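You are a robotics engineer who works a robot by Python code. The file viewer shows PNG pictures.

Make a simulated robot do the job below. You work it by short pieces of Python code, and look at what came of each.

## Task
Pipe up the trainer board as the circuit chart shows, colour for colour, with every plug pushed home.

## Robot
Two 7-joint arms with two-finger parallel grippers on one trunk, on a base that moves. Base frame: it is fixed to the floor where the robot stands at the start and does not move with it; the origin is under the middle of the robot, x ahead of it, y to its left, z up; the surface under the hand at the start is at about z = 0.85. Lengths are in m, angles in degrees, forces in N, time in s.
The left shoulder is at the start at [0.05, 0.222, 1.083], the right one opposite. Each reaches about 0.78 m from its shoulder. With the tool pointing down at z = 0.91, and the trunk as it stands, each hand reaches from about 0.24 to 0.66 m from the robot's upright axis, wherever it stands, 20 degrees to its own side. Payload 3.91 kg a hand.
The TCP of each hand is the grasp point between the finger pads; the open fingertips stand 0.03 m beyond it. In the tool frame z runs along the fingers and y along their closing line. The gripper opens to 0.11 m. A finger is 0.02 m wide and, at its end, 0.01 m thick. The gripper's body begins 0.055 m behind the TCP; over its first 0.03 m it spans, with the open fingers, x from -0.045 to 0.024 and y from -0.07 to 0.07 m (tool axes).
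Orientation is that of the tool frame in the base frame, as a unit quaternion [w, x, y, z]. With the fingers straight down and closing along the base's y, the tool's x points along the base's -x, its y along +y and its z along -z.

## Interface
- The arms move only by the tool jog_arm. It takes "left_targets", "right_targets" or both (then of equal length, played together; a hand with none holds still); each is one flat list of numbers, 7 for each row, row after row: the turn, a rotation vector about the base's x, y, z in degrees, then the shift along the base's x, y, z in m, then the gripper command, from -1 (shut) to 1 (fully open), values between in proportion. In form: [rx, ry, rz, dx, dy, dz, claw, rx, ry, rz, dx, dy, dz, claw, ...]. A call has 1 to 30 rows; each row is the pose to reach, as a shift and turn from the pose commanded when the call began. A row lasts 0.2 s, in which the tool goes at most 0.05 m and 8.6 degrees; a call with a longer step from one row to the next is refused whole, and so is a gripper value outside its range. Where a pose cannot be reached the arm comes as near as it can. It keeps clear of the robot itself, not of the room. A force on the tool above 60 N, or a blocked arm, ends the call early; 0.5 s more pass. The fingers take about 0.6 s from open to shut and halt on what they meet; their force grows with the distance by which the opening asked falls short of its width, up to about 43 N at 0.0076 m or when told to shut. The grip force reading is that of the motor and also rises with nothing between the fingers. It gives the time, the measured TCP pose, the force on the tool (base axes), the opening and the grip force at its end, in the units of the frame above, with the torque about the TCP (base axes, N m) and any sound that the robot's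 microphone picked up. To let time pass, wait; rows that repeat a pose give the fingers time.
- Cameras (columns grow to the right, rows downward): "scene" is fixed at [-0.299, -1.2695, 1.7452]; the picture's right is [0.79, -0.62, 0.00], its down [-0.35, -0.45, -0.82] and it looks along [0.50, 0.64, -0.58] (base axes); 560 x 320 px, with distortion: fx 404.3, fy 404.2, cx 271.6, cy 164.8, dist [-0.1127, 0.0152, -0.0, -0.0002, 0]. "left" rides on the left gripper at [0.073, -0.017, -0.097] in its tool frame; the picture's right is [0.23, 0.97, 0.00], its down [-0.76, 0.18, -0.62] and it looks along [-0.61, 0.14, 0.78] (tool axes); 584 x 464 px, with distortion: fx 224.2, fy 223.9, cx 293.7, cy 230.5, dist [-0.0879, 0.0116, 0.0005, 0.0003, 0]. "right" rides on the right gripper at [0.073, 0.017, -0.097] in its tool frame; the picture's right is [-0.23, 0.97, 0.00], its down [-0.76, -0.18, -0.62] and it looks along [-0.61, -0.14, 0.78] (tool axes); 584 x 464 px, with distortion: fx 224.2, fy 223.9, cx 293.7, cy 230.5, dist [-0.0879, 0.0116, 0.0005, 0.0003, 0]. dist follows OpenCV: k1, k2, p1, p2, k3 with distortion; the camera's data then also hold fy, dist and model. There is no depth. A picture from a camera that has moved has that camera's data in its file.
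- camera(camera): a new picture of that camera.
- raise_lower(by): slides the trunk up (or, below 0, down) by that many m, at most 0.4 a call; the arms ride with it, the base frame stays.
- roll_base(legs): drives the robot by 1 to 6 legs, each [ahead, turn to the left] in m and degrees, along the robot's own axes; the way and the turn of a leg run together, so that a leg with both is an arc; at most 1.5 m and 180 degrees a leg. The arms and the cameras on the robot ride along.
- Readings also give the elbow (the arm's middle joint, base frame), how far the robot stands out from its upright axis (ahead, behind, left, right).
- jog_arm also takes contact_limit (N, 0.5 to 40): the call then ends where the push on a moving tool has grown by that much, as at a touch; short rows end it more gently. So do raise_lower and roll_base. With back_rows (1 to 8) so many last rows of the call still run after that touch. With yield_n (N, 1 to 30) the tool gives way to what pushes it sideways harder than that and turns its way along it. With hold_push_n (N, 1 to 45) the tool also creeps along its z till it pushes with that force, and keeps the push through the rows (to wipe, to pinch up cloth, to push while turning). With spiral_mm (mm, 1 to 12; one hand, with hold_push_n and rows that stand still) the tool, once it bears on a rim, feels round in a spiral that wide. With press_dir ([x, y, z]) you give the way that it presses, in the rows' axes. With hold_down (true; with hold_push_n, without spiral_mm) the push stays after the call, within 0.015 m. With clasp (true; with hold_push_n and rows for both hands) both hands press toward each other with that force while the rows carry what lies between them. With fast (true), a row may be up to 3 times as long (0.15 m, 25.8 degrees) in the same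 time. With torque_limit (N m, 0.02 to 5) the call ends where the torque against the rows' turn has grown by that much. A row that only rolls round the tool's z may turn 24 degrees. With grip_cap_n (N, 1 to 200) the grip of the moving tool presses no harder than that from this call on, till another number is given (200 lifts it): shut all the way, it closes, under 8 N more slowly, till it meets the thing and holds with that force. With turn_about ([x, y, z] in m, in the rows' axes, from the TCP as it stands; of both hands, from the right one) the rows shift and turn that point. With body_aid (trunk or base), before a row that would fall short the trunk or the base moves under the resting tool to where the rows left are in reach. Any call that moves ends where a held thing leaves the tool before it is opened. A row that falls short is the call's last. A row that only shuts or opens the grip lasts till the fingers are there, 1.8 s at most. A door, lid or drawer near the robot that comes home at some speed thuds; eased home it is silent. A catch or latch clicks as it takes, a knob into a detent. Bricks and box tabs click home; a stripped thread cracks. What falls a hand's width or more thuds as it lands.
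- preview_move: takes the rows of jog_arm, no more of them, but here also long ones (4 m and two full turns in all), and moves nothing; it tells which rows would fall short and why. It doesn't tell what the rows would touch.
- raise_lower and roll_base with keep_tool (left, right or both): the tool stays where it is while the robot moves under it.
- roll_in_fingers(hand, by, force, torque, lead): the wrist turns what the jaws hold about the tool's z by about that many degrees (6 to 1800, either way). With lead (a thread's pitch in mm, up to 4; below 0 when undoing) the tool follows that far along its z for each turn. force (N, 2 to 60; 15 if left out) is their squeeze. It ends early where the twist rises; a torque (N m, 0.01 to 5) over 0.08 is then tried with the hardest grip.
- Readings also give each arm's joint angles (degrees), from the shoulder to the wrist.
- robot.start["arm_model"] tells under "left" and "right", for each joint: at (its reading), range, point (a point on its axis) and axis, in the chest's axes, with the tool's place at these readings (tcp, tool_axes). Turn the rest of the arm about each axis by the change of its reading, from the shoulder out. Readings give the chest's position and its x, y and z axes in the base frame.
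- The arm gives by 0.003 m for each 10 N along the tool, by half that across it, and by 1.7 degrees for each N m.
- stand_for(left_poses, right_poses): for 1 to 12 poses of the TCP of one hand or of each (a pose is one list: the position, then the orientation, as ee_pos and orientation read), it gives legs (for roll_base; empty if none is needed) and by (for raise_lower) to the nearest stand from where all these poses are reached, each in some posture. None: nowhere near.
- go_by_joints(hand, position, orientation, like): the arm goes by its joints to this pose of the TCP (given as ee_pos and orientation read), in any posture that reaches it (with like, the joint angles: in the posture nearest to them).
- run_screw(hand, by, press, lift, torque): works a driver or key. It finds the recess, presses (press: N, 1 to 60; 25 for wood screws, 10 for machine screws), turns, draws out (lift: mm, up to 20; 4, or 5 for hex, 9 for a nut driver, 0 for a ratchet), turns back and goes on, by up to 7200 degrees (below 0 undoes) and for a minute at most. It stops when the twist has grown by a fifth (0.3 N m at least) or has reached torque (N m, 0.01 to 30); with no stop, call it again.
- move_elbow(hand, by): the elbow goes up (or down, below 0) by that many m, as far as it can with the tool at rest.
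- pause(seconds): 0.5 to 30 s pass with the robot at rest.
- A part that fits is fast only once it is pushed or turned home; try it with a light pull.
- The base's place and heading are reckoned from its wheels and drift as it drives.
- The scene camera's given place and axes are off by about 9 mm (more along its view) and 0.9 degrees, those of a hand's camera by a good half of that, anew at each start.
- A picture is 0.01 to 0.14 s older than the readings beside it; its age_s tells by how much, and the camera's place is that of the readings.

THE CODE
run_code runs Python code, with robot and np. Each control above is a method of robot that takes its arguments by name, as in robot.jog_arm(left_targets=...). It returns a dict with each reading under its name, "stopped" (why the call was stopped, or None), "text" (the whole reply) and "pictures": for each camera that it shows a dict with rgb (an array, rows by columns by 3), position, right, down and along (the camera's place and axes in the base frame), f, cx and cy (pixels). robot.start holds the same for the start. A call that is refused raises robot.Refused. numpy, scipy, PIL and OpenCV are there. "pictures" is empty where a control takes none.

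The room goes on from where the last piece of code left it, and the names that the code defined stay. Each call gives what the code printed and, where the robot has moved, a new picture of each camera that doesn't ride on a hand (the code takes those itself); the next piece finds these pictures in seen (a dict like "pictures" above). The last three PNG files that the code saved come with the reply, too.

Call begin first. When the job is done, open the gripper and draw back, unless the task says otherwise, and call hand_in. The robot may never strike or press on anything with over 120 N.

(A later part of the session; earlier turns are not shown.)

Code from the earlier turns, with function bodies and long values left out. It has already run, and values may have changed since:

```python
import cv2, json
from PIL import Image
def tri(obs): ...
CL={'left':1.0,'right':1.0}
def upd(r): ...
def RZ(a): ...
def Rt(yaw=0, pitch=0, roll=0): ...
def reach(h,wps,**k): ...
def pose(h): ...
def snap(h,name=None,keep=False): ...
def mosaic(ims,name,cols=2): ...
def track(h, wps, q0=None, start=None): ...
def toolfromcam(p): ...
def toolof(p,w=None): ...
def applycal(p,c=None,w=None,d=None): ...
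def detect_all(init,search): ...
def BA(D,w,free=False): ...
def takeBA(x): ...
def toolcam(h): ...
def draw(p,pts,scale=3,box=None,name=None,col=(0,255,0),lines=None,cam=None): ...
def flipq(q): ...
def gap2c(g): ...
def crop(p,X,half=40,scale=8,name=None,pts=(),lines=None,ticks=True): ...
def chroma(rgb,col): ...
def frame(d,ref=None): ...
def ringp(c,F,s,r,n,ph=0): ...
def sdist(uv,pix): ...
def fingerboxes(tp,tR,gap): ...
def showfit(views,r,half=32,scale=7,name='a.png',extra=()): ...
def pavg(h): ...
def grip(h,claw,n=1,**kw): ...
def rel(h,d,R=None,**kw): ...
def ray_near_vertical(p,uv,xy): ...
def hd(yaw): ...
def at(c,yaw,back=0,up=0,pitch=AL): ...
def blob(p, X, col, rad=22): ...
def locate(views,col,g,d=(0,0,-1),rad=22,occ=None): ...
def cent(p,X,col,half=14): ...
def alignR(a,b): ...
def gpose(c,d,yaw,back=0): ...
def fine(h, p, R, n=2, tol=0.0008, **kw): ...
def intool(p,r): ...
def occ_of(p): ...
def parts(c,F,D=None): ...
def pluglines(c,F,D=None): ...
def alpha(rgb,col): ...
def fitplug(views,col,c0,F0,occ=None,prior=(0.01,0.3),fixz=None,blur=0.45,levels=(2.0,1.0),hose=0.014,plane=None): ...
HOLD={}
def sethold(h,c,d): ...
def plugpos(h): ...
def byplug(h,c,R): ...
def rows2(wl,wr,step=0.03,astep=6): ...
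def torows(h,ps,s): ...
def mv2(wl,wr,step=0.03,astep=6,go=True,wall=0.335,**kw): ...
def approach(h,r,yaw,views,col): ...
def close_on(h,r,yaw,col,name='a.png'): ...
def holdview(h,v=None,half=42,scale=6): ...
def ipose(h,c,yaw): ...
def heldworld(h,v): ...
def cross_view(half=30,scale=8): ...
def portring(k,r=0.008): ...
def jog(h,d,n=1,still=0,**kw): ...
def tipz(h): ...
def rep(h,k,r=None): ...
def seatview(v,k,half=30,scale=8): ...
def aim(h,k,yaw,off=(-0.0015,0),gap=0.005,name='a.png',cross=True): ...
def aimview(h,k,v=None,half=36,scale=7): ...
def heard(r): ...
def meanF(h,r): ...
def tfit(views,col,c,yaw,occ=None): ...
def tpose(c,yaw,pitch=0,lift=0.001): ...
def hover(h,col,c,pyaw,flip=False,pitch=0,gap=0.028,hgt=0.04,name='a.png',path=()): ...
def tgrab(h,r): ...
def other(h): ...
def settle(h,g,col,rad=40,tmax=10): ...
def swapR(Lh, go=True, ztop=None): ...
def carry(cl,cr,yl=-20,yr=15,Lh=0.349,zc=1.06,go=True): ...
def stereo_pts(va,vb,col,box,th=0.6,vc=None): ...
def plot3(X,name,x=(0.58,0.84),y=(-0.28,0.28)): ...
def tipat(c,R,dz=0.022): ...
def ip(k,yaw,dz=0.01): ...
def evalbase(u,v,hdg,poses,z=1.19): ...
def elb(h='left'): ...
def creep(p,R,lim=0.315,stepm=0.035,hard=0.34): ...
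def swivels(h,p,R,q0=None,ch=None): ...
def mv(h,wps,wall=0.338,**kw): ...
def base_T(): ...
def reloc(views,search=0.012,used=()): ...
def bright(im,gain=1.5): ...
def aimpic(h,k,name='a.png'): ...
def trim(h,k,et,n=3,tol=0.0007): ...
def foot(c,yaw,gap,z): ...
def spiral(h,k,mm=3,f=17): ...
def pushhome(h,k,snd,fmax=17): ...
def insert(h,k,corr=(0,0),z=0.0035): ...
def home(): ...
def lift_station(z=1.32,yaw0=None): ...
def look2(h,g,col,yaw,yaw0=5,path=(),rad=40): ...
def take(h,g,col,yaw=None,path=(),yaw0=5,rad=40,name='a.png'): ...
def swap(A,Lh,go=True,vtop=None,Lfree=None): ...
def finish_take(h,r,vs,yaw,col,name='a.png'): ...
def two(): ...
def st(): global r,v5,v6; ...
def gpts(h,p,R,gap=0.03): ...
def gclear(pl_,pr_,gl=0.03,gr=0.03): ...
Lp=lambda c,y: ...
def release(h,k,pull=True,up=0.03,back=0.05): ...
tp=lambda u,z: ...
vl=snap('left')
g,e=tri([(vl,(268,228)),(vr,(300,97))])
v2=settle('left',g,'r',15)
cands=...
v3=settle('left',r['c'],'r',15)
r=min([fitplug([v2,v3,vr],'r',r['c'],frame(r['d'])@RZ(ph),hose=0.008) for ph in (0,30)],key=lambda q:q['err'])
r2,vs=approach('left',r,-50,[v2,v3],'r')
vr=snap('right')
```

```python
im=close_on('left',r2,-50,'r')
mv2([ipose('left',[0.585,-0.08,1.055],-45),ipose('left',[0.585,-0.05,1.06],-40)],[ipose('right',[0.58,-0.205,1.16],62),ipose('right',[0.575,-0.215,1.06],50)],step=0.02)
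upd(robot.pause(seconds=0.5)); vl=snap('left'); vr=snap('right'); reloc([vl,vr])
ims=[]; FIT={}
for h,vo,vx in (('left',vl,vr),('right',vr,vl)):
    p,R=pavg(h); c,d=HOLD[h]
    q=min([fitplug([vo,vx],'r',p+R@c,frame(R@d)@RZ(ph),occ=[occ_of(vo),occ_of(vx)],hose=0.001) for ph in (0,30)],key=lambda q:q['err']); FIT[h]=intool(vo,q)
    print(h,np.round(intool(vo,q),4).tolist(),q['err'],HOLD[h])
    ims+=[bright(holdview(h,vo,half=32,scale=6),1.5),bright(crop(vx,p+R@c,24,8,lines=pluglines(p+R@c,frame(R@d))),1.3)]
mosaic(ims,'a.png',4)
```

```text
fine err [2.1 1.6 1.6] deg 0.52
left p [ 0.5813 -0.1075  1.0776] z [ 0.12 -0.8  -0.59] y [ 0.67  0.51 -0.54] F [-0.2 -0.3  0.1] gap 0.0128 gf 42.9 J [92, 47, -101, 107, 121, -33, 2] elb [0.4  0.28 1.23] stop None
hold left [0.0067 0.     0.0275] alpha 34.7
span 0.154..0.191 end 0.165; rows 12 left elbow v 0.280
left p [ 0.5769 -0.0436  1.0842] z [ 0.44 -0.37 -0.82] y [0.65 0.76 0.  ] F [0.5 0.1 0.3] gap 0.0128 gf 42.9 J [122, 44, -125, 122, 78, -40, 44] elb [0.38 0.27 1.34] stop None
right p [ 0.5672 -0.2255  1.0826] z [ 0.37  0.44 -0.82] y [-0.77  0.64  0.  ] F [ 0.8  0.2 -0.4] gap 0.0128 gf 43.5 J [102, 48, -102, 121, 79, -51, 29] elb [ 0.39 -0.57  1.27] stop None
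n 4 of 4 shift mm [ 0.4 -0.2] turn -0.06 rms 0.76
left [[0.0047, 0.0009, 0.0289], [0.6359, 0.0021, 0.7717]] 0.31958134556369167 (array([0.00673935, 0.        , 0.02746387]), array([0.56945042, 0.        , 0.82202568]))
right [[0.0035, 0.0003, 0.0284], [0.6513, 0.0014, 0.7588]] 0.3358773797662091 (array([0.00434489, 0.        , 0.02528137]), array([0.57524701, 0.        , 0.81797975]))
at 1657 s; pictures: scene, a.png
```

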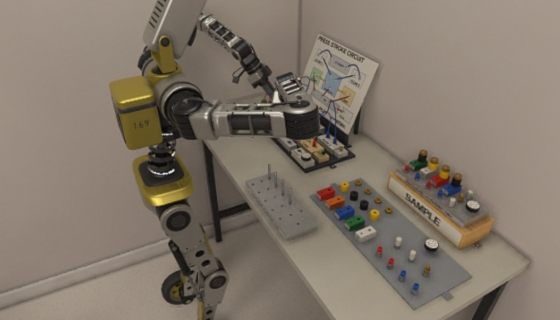

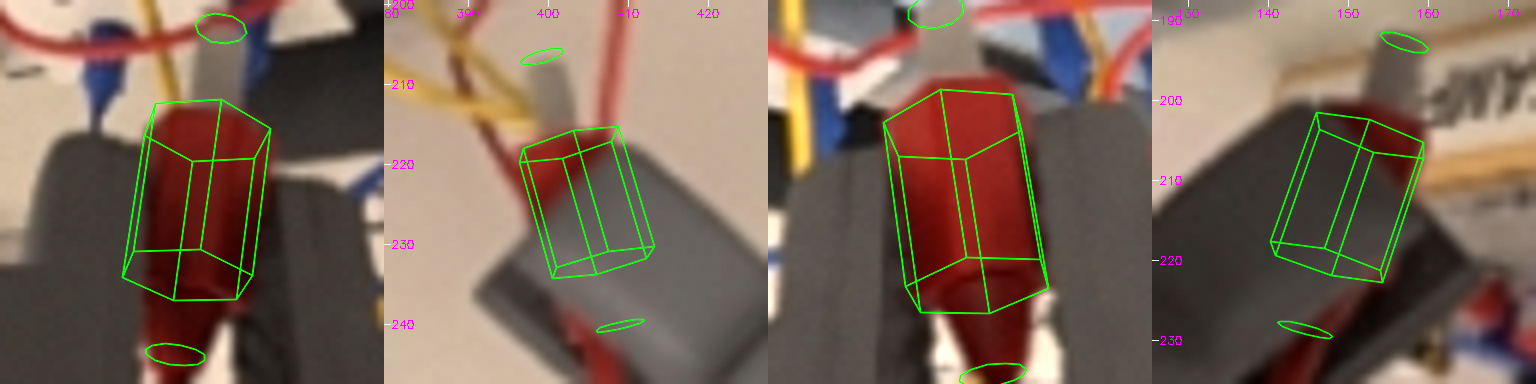

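```python
wl=[ipose('left',[0.565,-0.03,1.01],-38),ipose('left',[0.565,-0.03,0.98],-38)]
wr=[ipose('right',[0.59,-0.2,0.99],20),ipose('right',[0.617,-0.19,0.935],9)]
print([round(gclear(a,b,0.013,0.013),3) for a,b in zip(wl,wr)])
mv2(wl,wr,step=0.02)
aim('right','GP',9,off=(0.0005,-0.001)); aimpic('right','GP'); _=snap('left','l.png')
```

```text
[np.float64(0.065), np.float64(0.067)]
span 0.167..0.174 end 0.174; rows 9 left elbow v 0.287
left p [ 0.5564 -0.025   1.0063] z [ 0.45 -0.35 -0.82] y [0.62 0.79 0.  ] F [ 0.2 -0.4 -0.1] gap 0.0128 gf 43.5 J [108, 49, -126, 126, 55, -40, 56] elb [0.38 0.29 1.29] stop None
right p [ 0.6057 -0.192   0.9582] z [ 0.56  0.09 -0.82] y [-0.16  0.99 -0.  ] F [-1.  -0.3  0.2] gap 0.0128 gf 43.3 J [85, 26, -107, 108, 43, -68, 88] elb [ 0.45 -0.48  1.2 ] stop None
fine err [-0.5 -0.   0.1] deg 0.37
tip-port mm [-0.1 -0.9  5.1] F [-0.2  0.2  0.1] gap 0.0128 | None | []
at 1661 s; pictures: scene, a.png, l.png
```

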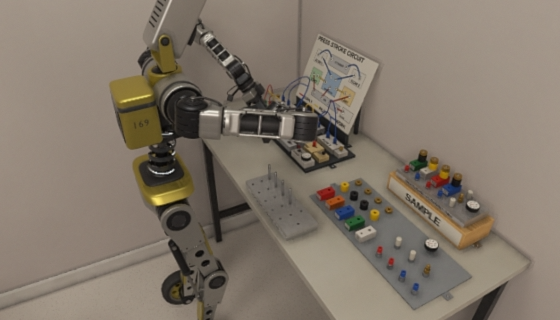

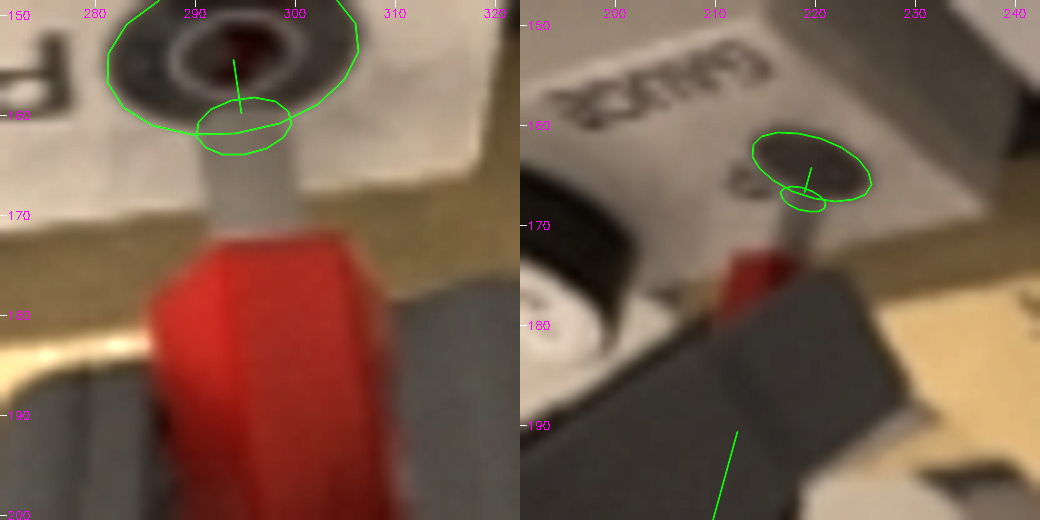

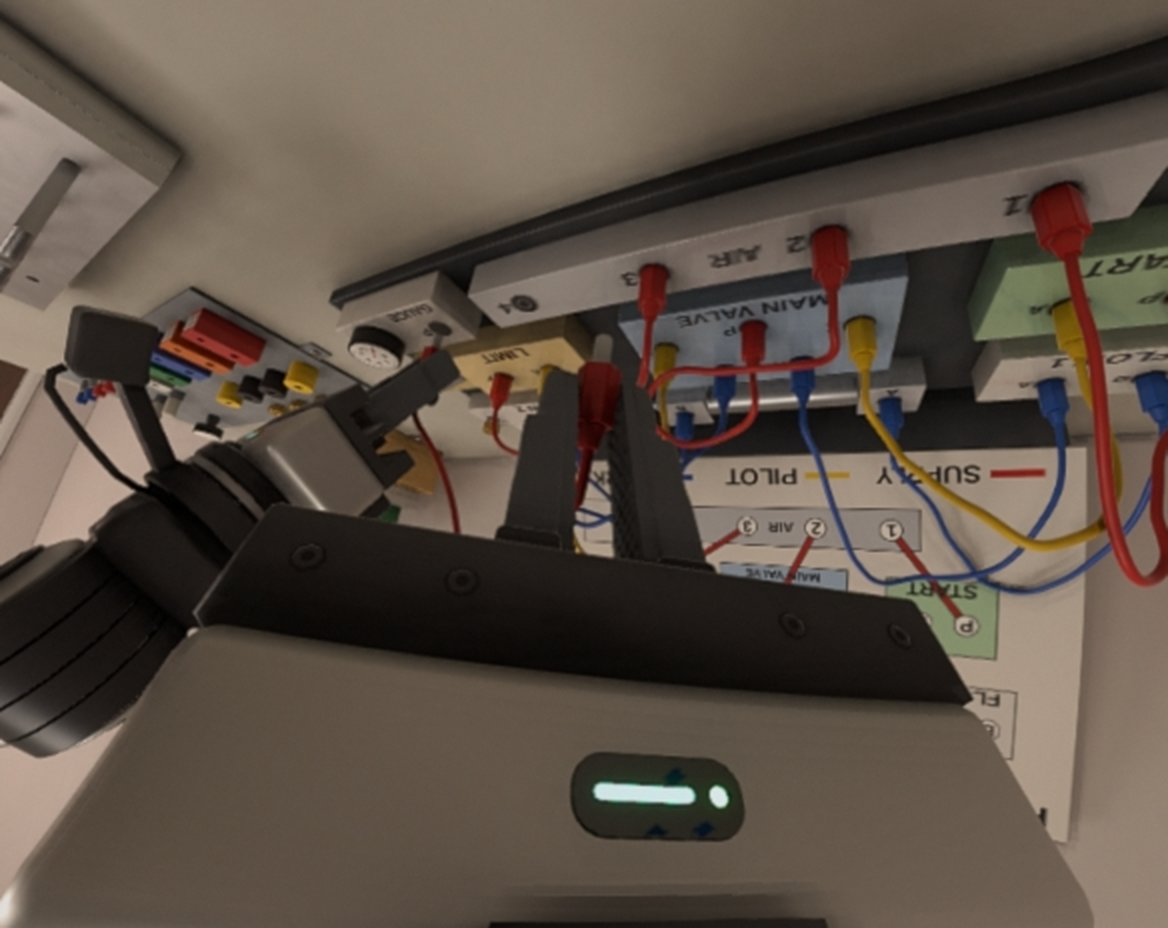

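```python
ok=insert('right','GP',corr=(0.0,0.0))
if ok:
    im=release('right','GP',up=0.025,back=0.06); Image.fromarray(im).save('a.png')
vl=snap('left','l.png'); vr=snap('right','r.png')
```

```text
trim e [ 0.6 -0.4  4.8] target [-0.1 -0.9  3.5]
first [-1.   0.1 -2.8] free
['the right tool went since the first touch: [-0.0011, -0.0001, -0.0064]', 'heard: snap', 'stopped in row 3 (right hand): it sank and bears again, or is held from two sides; the commanded pose is now the measured one']
tip-port mm [ -0.9  -0.4 -10.9] F [-1.   0.1  3. ] gap 0.0122 | stopped in row 3 (right hand): it sank and bears again, or is held from two sides; the commanded pose is now the measured one | ['heard: snap']
GP ok ['heard: snap'] e [ -0.6  -0.8 -11. ] F [-6.4 -4.1 18.4] -11.0:9 -11.1:11 -11.0:18
pull -5.0 N: depth -11.0 -> -10.2; F now [-4.5 -3.3  5.3]
at 1687 s; pictures: scene, a.png, l.png, r.png
```

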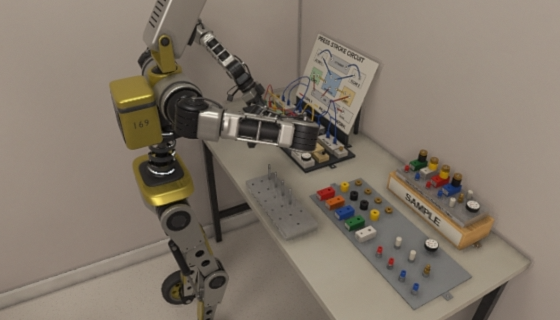

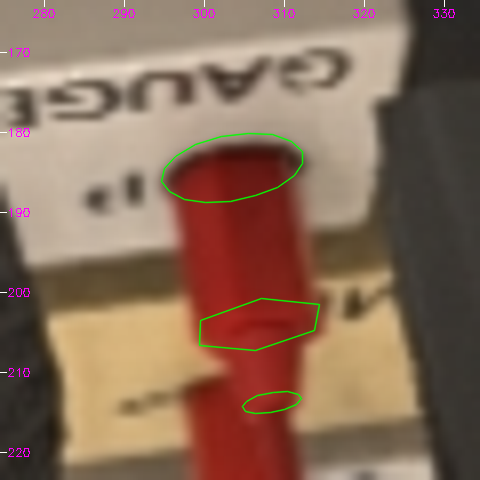

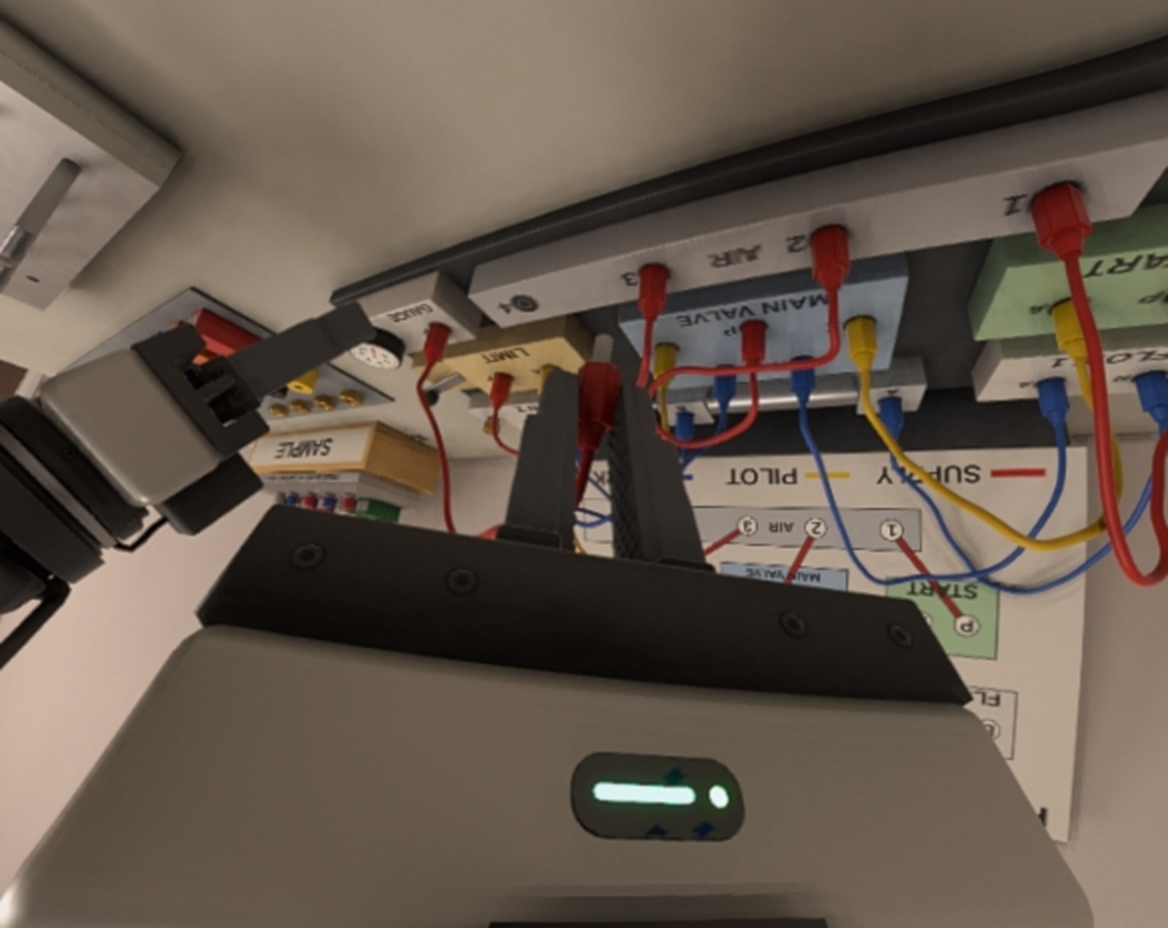

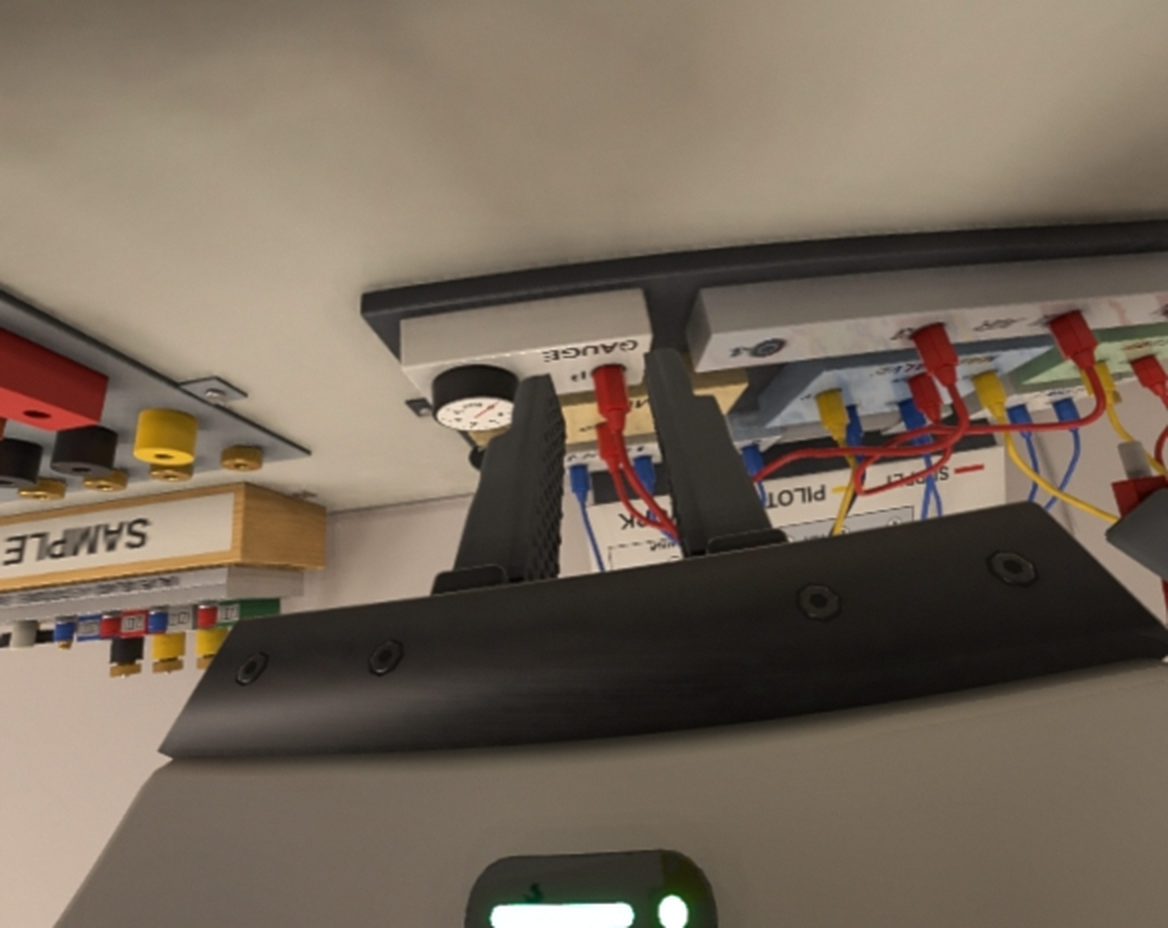

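```python
mv('right',[([0.545,-0.215,1.0],Rt(15,33)),([0.56,-0.28,1.02],Rt(55,40))],step=0.02,contact_limit=3)
wl=[ipose('left',[0.59,-0.08,1.02],-25),ipose('left',[0.615,-0.118,1.0],-15),ipose('left',[0.617,-0.118,0.935],-12)]
print([round(gclear(a,pose('right')),3) for a in wl])
mv('left',wl,step=0.015,contact_limit=3)
aim('left','A4',-12,off=(-0.0005,-0.001)); aimpic('left','A4'); _=snap('right','r.png')
```

```text
right p [ 0.5603 -0.2806  1.0206] z [ 0.36  0.53 -0.77] y [-0.82  0.57  0.  ] F [-0.1 -0.3 -0.1] gap 0.0265 gf 0.1 J [97, 60, -111, 122, 78, -36, 11] elb [ 0.35 -0.62  1.24] stop None
[np.float64(0.114), np.float64(0.078), np.float64(0.065)]
left p [ 0.607  -0.1171  0.9622] z [ 0.56 -0.12 -0.82] y [0.21 0.98 0.  ] F [ 0.9 -0.1  0.2] gap 0.0127 gf 42.7 J [95, 20, -119, 107, 47, -59, 94] elb [0.47 0.16 1.25] stop None
fine err [1.4 0.2 0.7] deg 0.22
tip-port mm [ 0.8 -0.7  5.7] F [-0.1 -0.5  0.4] gap 0.0127 | None | []
at 1703 s; pictures: scene, a.png, r.png
```

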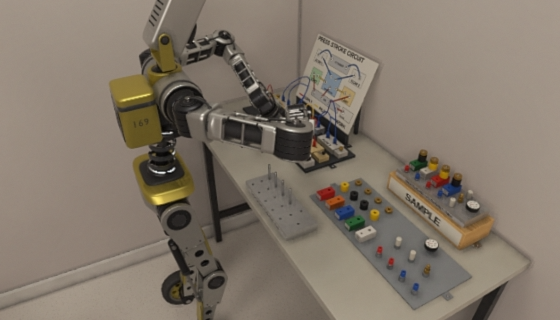

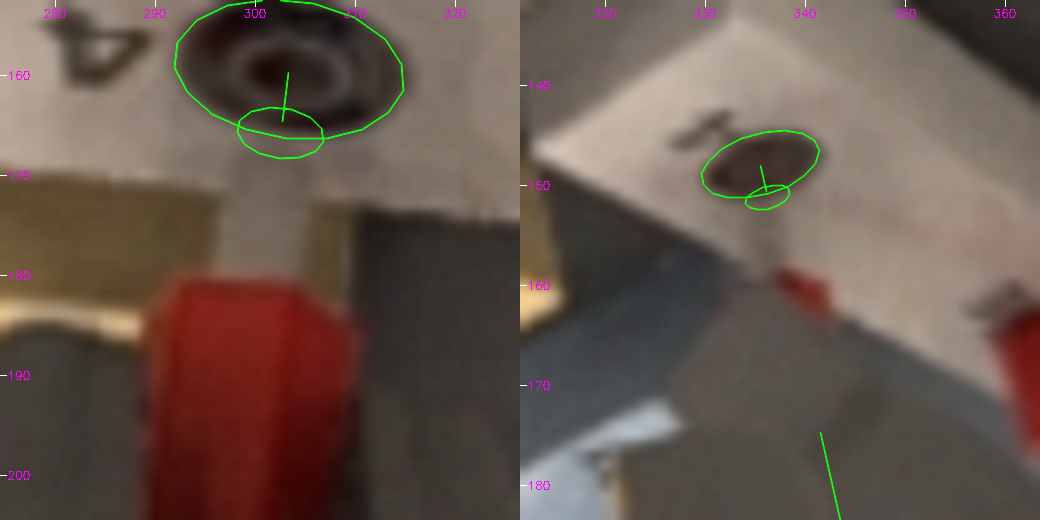

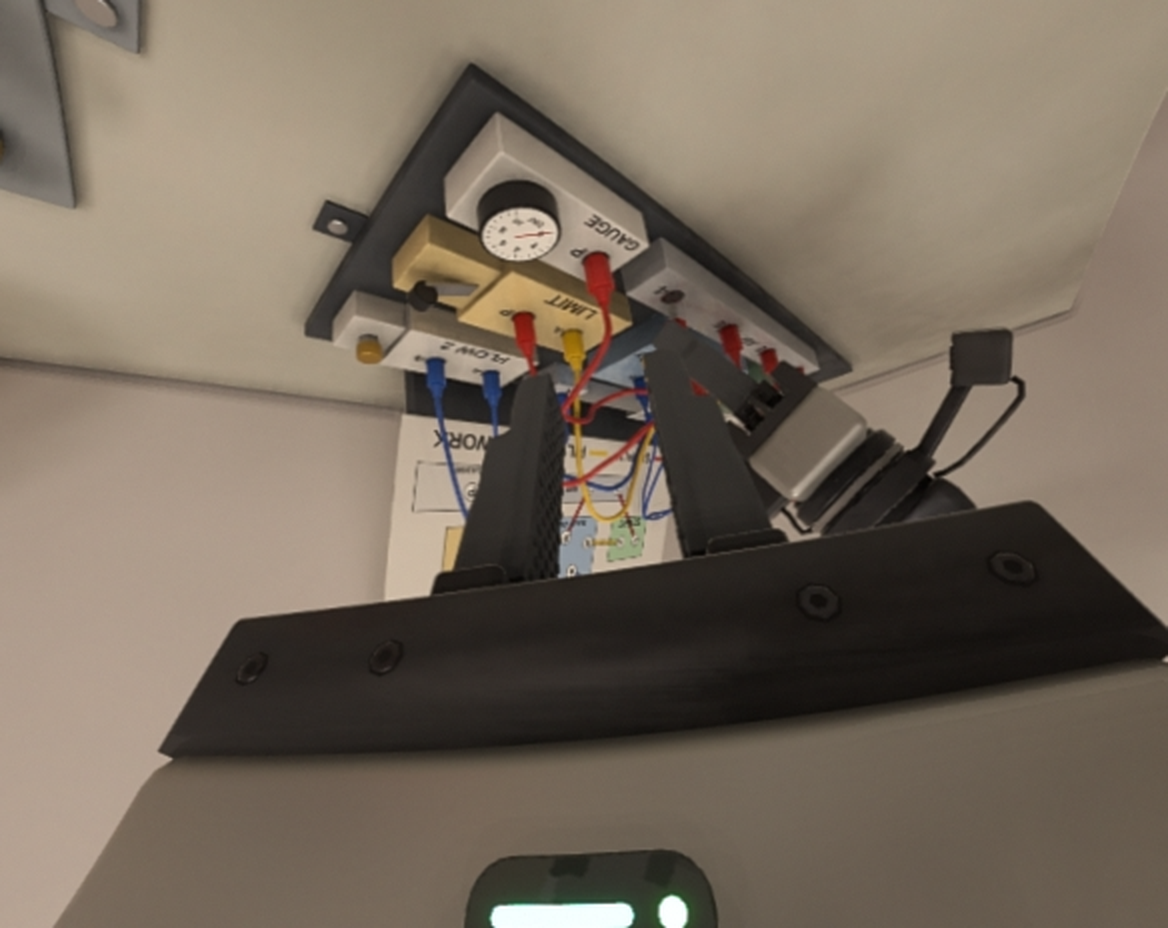

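```python
ok=insert('left','A4',corr=(-0.001,0.0004))
if ok:
    im=release('left','A4',up=0.025,back=0.06); Image.fromarray(im).save('a.png')
vl=snap('left','l.png'); vr=snap('right','r.png')
```

```text
trim e [-0.2 -0.4  3.6] target [-0.1 -0.1  3.5]
first [-1.  -0.5 -3.3] free
['the left tool went since the first touch: [-0.0017, -0.0001, -0.0082]', 'heard: snap', 'stopped in row 3 (left hand): it sank and bears again, or is held from two sides; the commanded pose is now the measured one']
tip-port mm [ -1.2  -0.6 -12.5] F [-2.9  1.3  2.1] gap 0.0127 | stopped in row 3 (left hand): it sank and bears again, or is held from two sides; the commanded pose is now the measured one | ['heard: snap']
A4 ok ['heard: snap'] e [ -1.5  -0.7 -13.4] F [-7.2  5.2 19.1] -13.2:8 -12.3:12 -13.4:19
pull -3.2 N: depth -13.4 -> -13.0; F now [-2.5  0.9  5.4]
at 1720 s; pictures: scene, a.png, l.png, r.png
```

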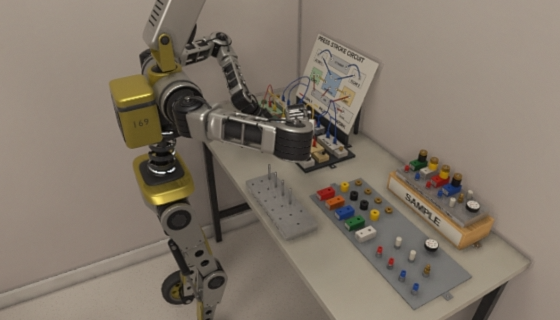

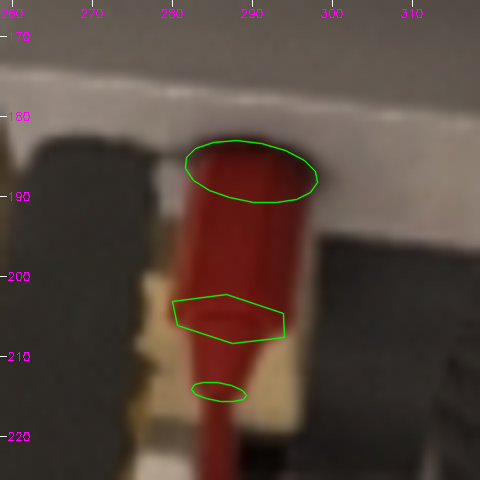

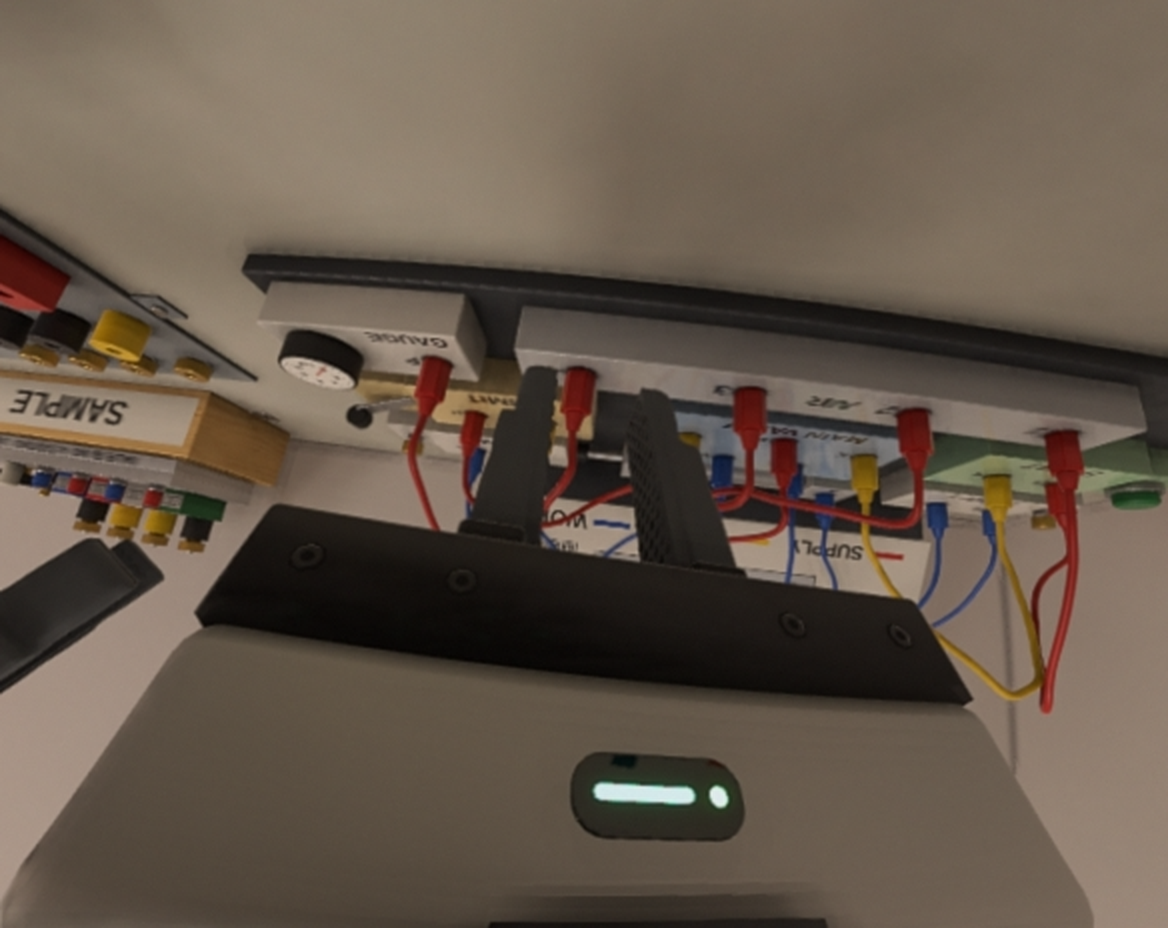

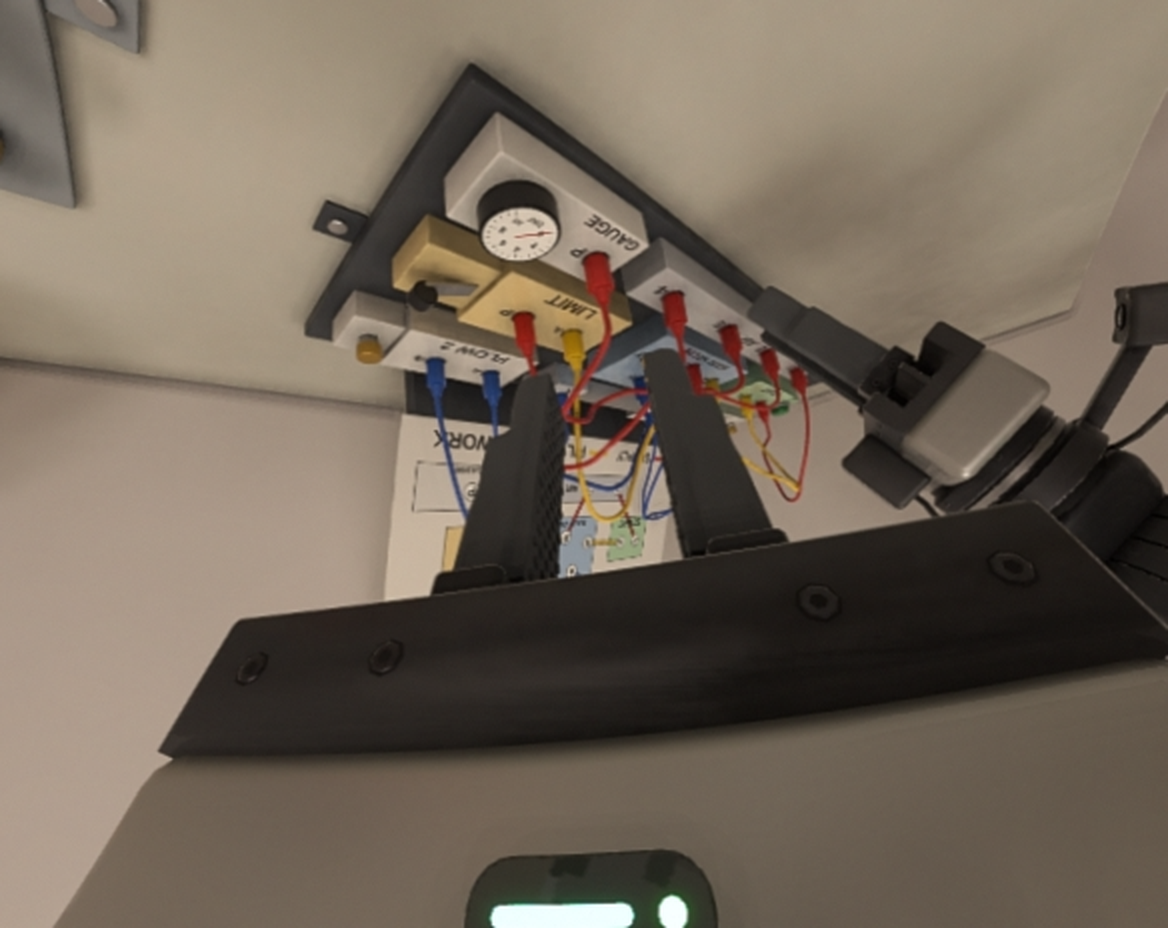

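```python
mv('left',[([0.535,-0.10,0.99],Rt(-12,32)),([0.56,-0.03,1.10],Rt(-15,25))],claw=1,step=0.02,contact_limit=4)
mv('right',[([0.56,-0.27,1.10],Rt(25,22))],claw=1,step=0.025,contact_limit=4)
upd(robot.pause(seconds=0.7)); V=[snap('left'),snap('right')]
up=lambda v,box,s:np.ascontiguousarray(draw(v,[],s,box)[::-1,::-1])
Image.fromarray(up(V[0],(100,40,560,290),3.2)).save('l.png'); Image.fromarray(up(V[1],(170,40,560,290),3.6)).save('r.png')
mv('left',[([0.60,-0.02,1.14],Rt(-5,55))],step=0.025,astep=5)
upd(robot.pause(seconds=0.7)); vc=snap('left'); Image.fromarray(up(vc,(130,0,470,290),4)).save('c.png')
```

```text
left p [ 0.5587 -0.0291  1.0981] z [ 0.41 -0.11 -0.91] y [ 0.26  0.96 -0.  ] F [ 0.5  0.4 -0.4] gap 0.1096 gf 0.0 J [113, 43, -108, 123, 80, -68, 68] elb [0.4  0.26 1.32] stop None
right p [ 0.5599 -0.2722  1.1006] z [ 0.34  0.16 -0.93] y [-0.42  0.91  0.  ] F [ 0.  -0.2  0.2] gap 0.1098 gf 0.1 J [110, 46, -104, 120, 85, -68, 51] elb [ 0.39 -0.57  1.31] stop None
left p [ 0.6001 -0.0205  1.1416] z [ 0.81 -0.07 -0.58] y [0.09 1.   0.  ] F [-0.2 -0.6 -0.1] gap 0.1096 gf 0.1 J [114, 44, -111, 131, 43, -72, 95] elb [0.39 0.27 1.32] stop None
at 1734 s; pictures: scene, l.png, r.png, c.png
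```

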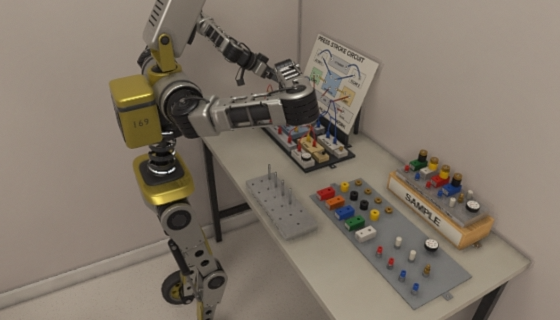

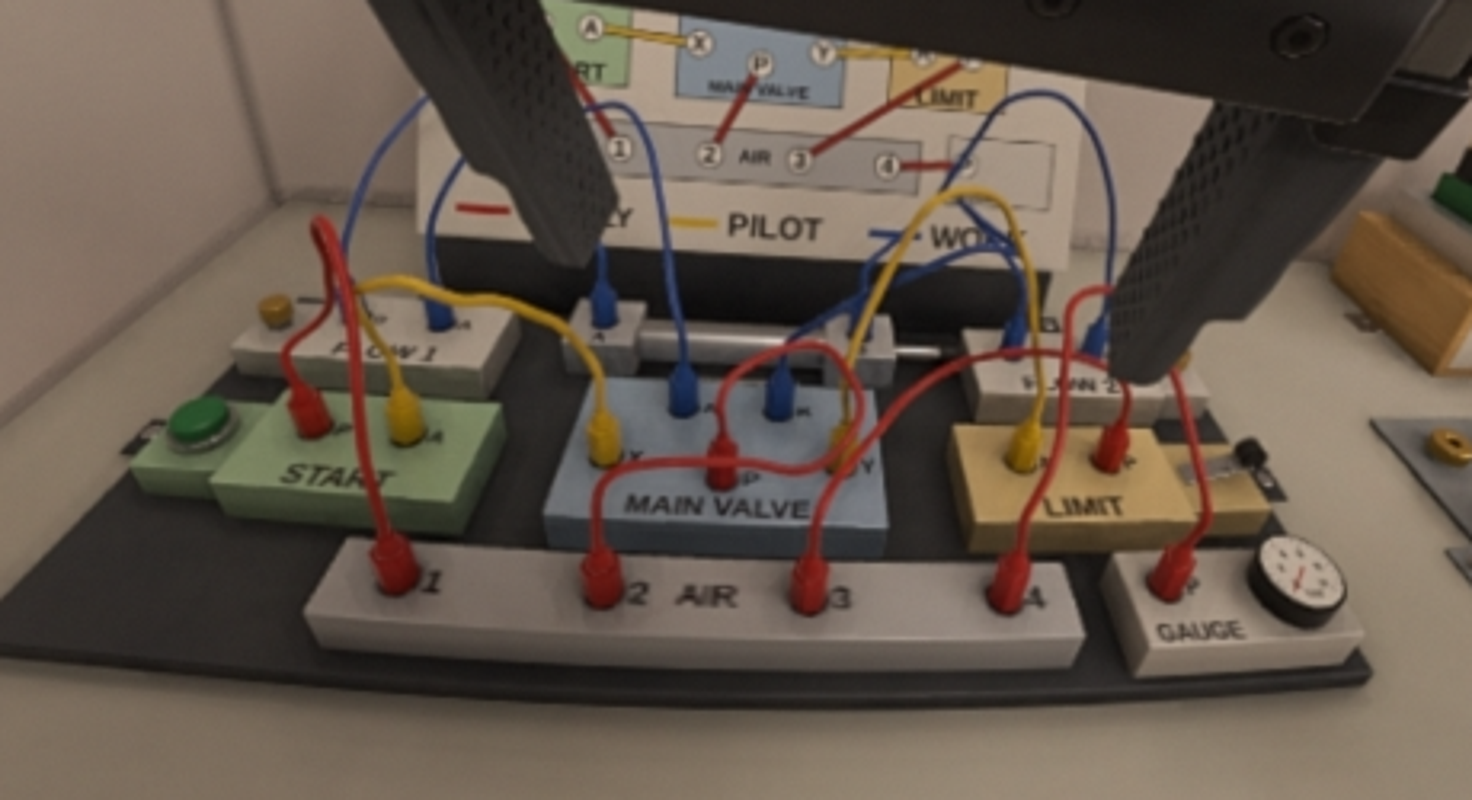

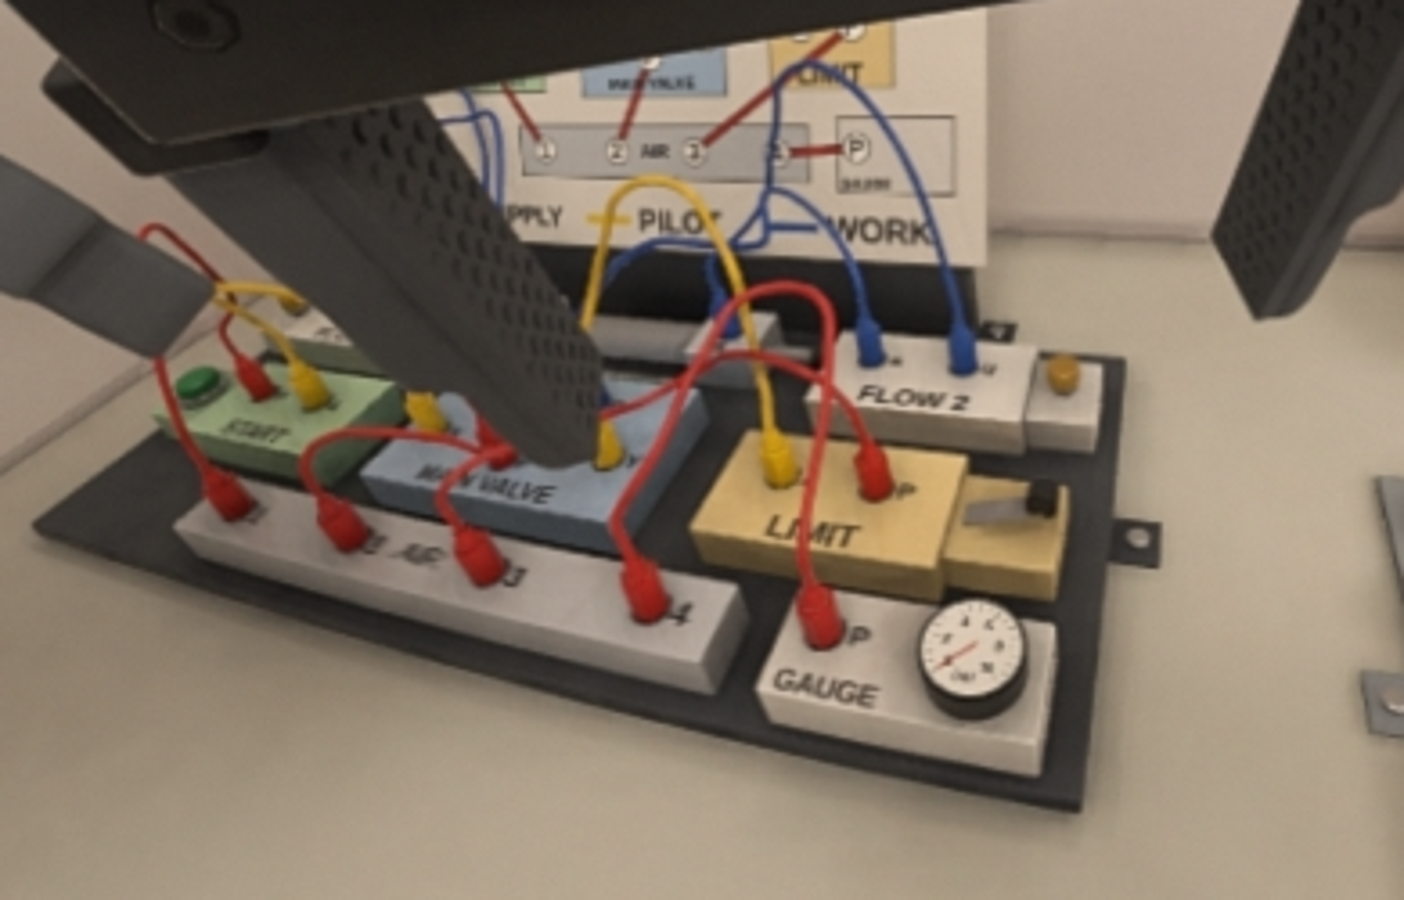

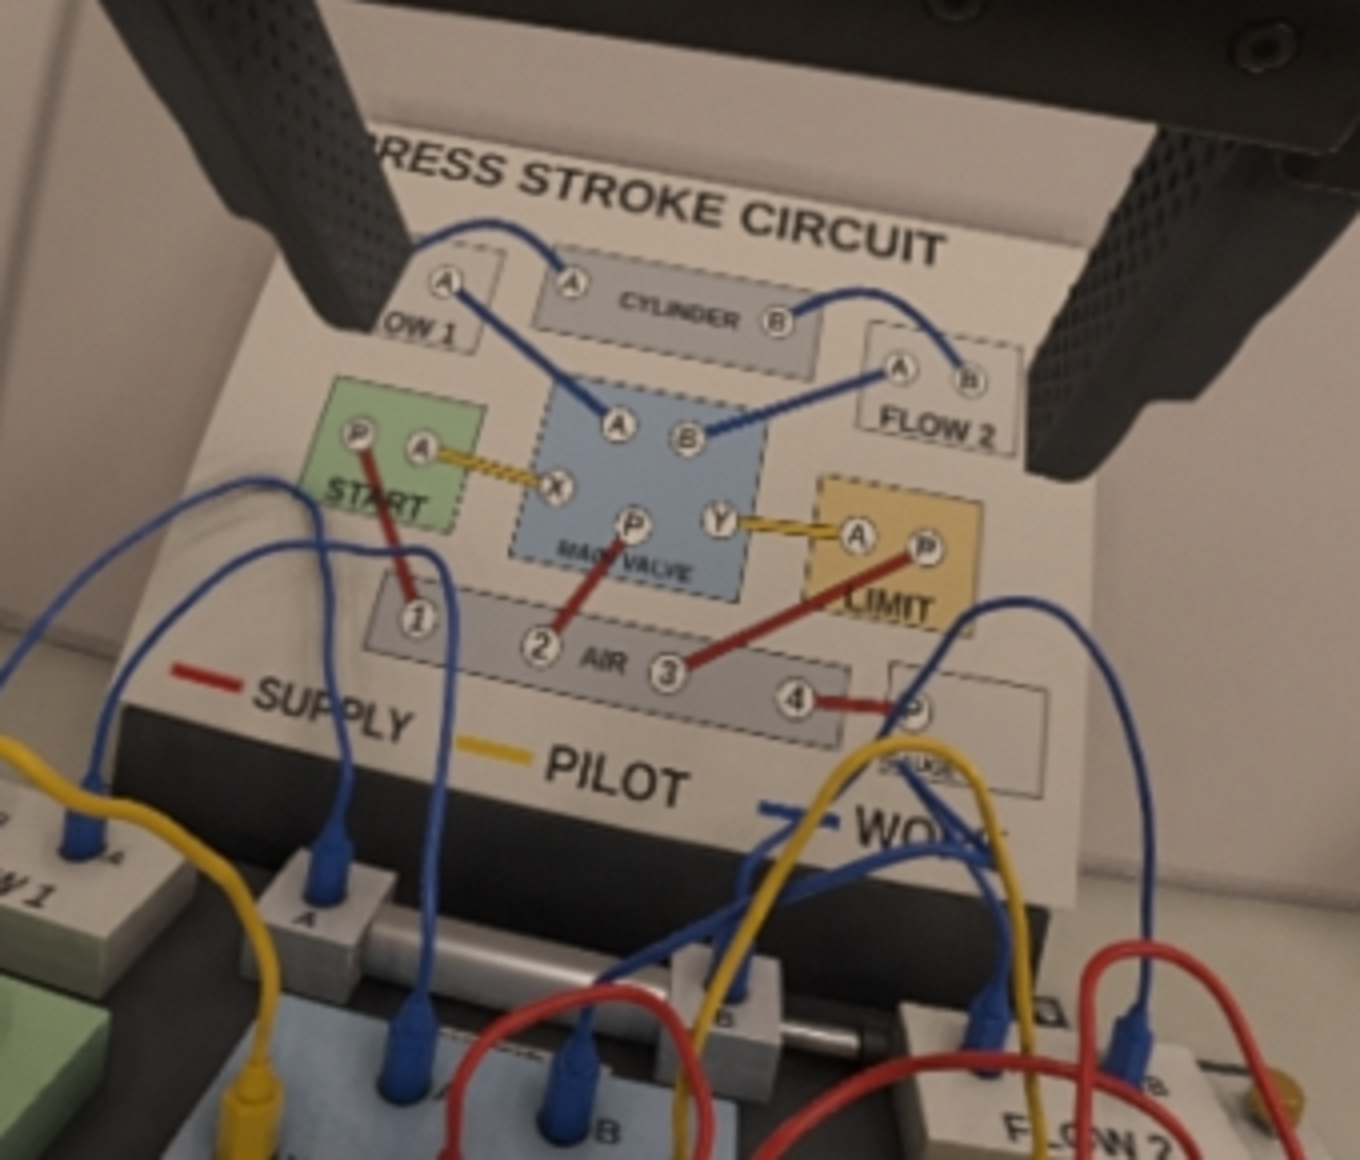

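```python
VV=[]
mv2([([0.52,-0.01,1.08],Rt(0,42)),([0.545,0.02,0.975],Rt(12,40))],[([0.53,-0.25,1.08],Rt(10,35)),([0.54,-0.23,1.0],Rt(10,40))],step=0.02)
upd(robot.pause(seconds=0.6)); VV+=[snap('left'),snap('right')]
mv2([([0.545,0.065,0.975],Rt(8,40))],[([0.545,-0.155,0.985],Rt(12,40))],step=0.02)
upd(robot.pause(seconds=0.6)); VV+=[snap('left'),snap('right')]
for i,v in enumerate(VV[:4]): pass
def sv(v,k):
    im=bright(seatview(v,k,half=16,scale=7),1.25); im=np.ascontiguousarray(im[::-1,::-1]); cv2.putText(im,k,(4,20),0,0.7,(255,255,255),2); return im
Lk=['F1B','F1A','CA','SP','SA','MX','MA','MP','A1','A2']; Rk=['CB','F2A','F2B','MB','MY','LA','LP','A3','A4','GP']
mosaic([sv(VV[0],k) for k in Lk]+[sv(VV[2],k) for k in Lk],'a.png',5)
mosaic([sv(VV[1],k) for k in Rk]+[sv(VV[3],k) for k in Rk],'b.png',5)
```

```text
rows 12 left elbow v 0.269
left p [0.5448 0.0197 0.973 ] z [ 0.63  0.14 -0.76] y [-0.21  0.98  0.  ] F [ 0.5  0.1 -0.1] gap 0.1096 gf 0.0 J [91, 41, -121, 129, 32, -82, 116] elb [0.42 0.26 1.24] stop None
right p [ 0.5421 -0.2295  0.9987] z [ 0.63  0.11 -0.77] y [-0.18  0.98  0.  ] F [-0.4  0.9 -0.8] gap 0.1098 gf 0.0 J [93, 34, -116, 129, 34, -73, 101] elb [ 0.43 -0.52  1.25] stop None
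rows 4 left elbow v 0.303
left p [0.5448 0.0654 0.9727] z [ 0.63  0.08 -0.77] y [-0.13  0.99 -0.  ] F [0.1 0.3 0.3] gap 0.1096 gf 0.1 J [94, 53, -124, 132, 27, -72, 107] elb [0.37 0.3  1.24] stop None
right p [ 0.546  -0.157   0.9837] z [ 0.63  0.13 -0.77] y [-0.21  0.98  0.  ] F [ 0.1  0.7 -0.5] gap 0.1098 gf 0.1 J [89, 19, -113, 119, 36, -76, 103] elb [ 0.46 -0.45  1.23] stop None
at 1740 s; pictures: scene, a.png, b.png
```

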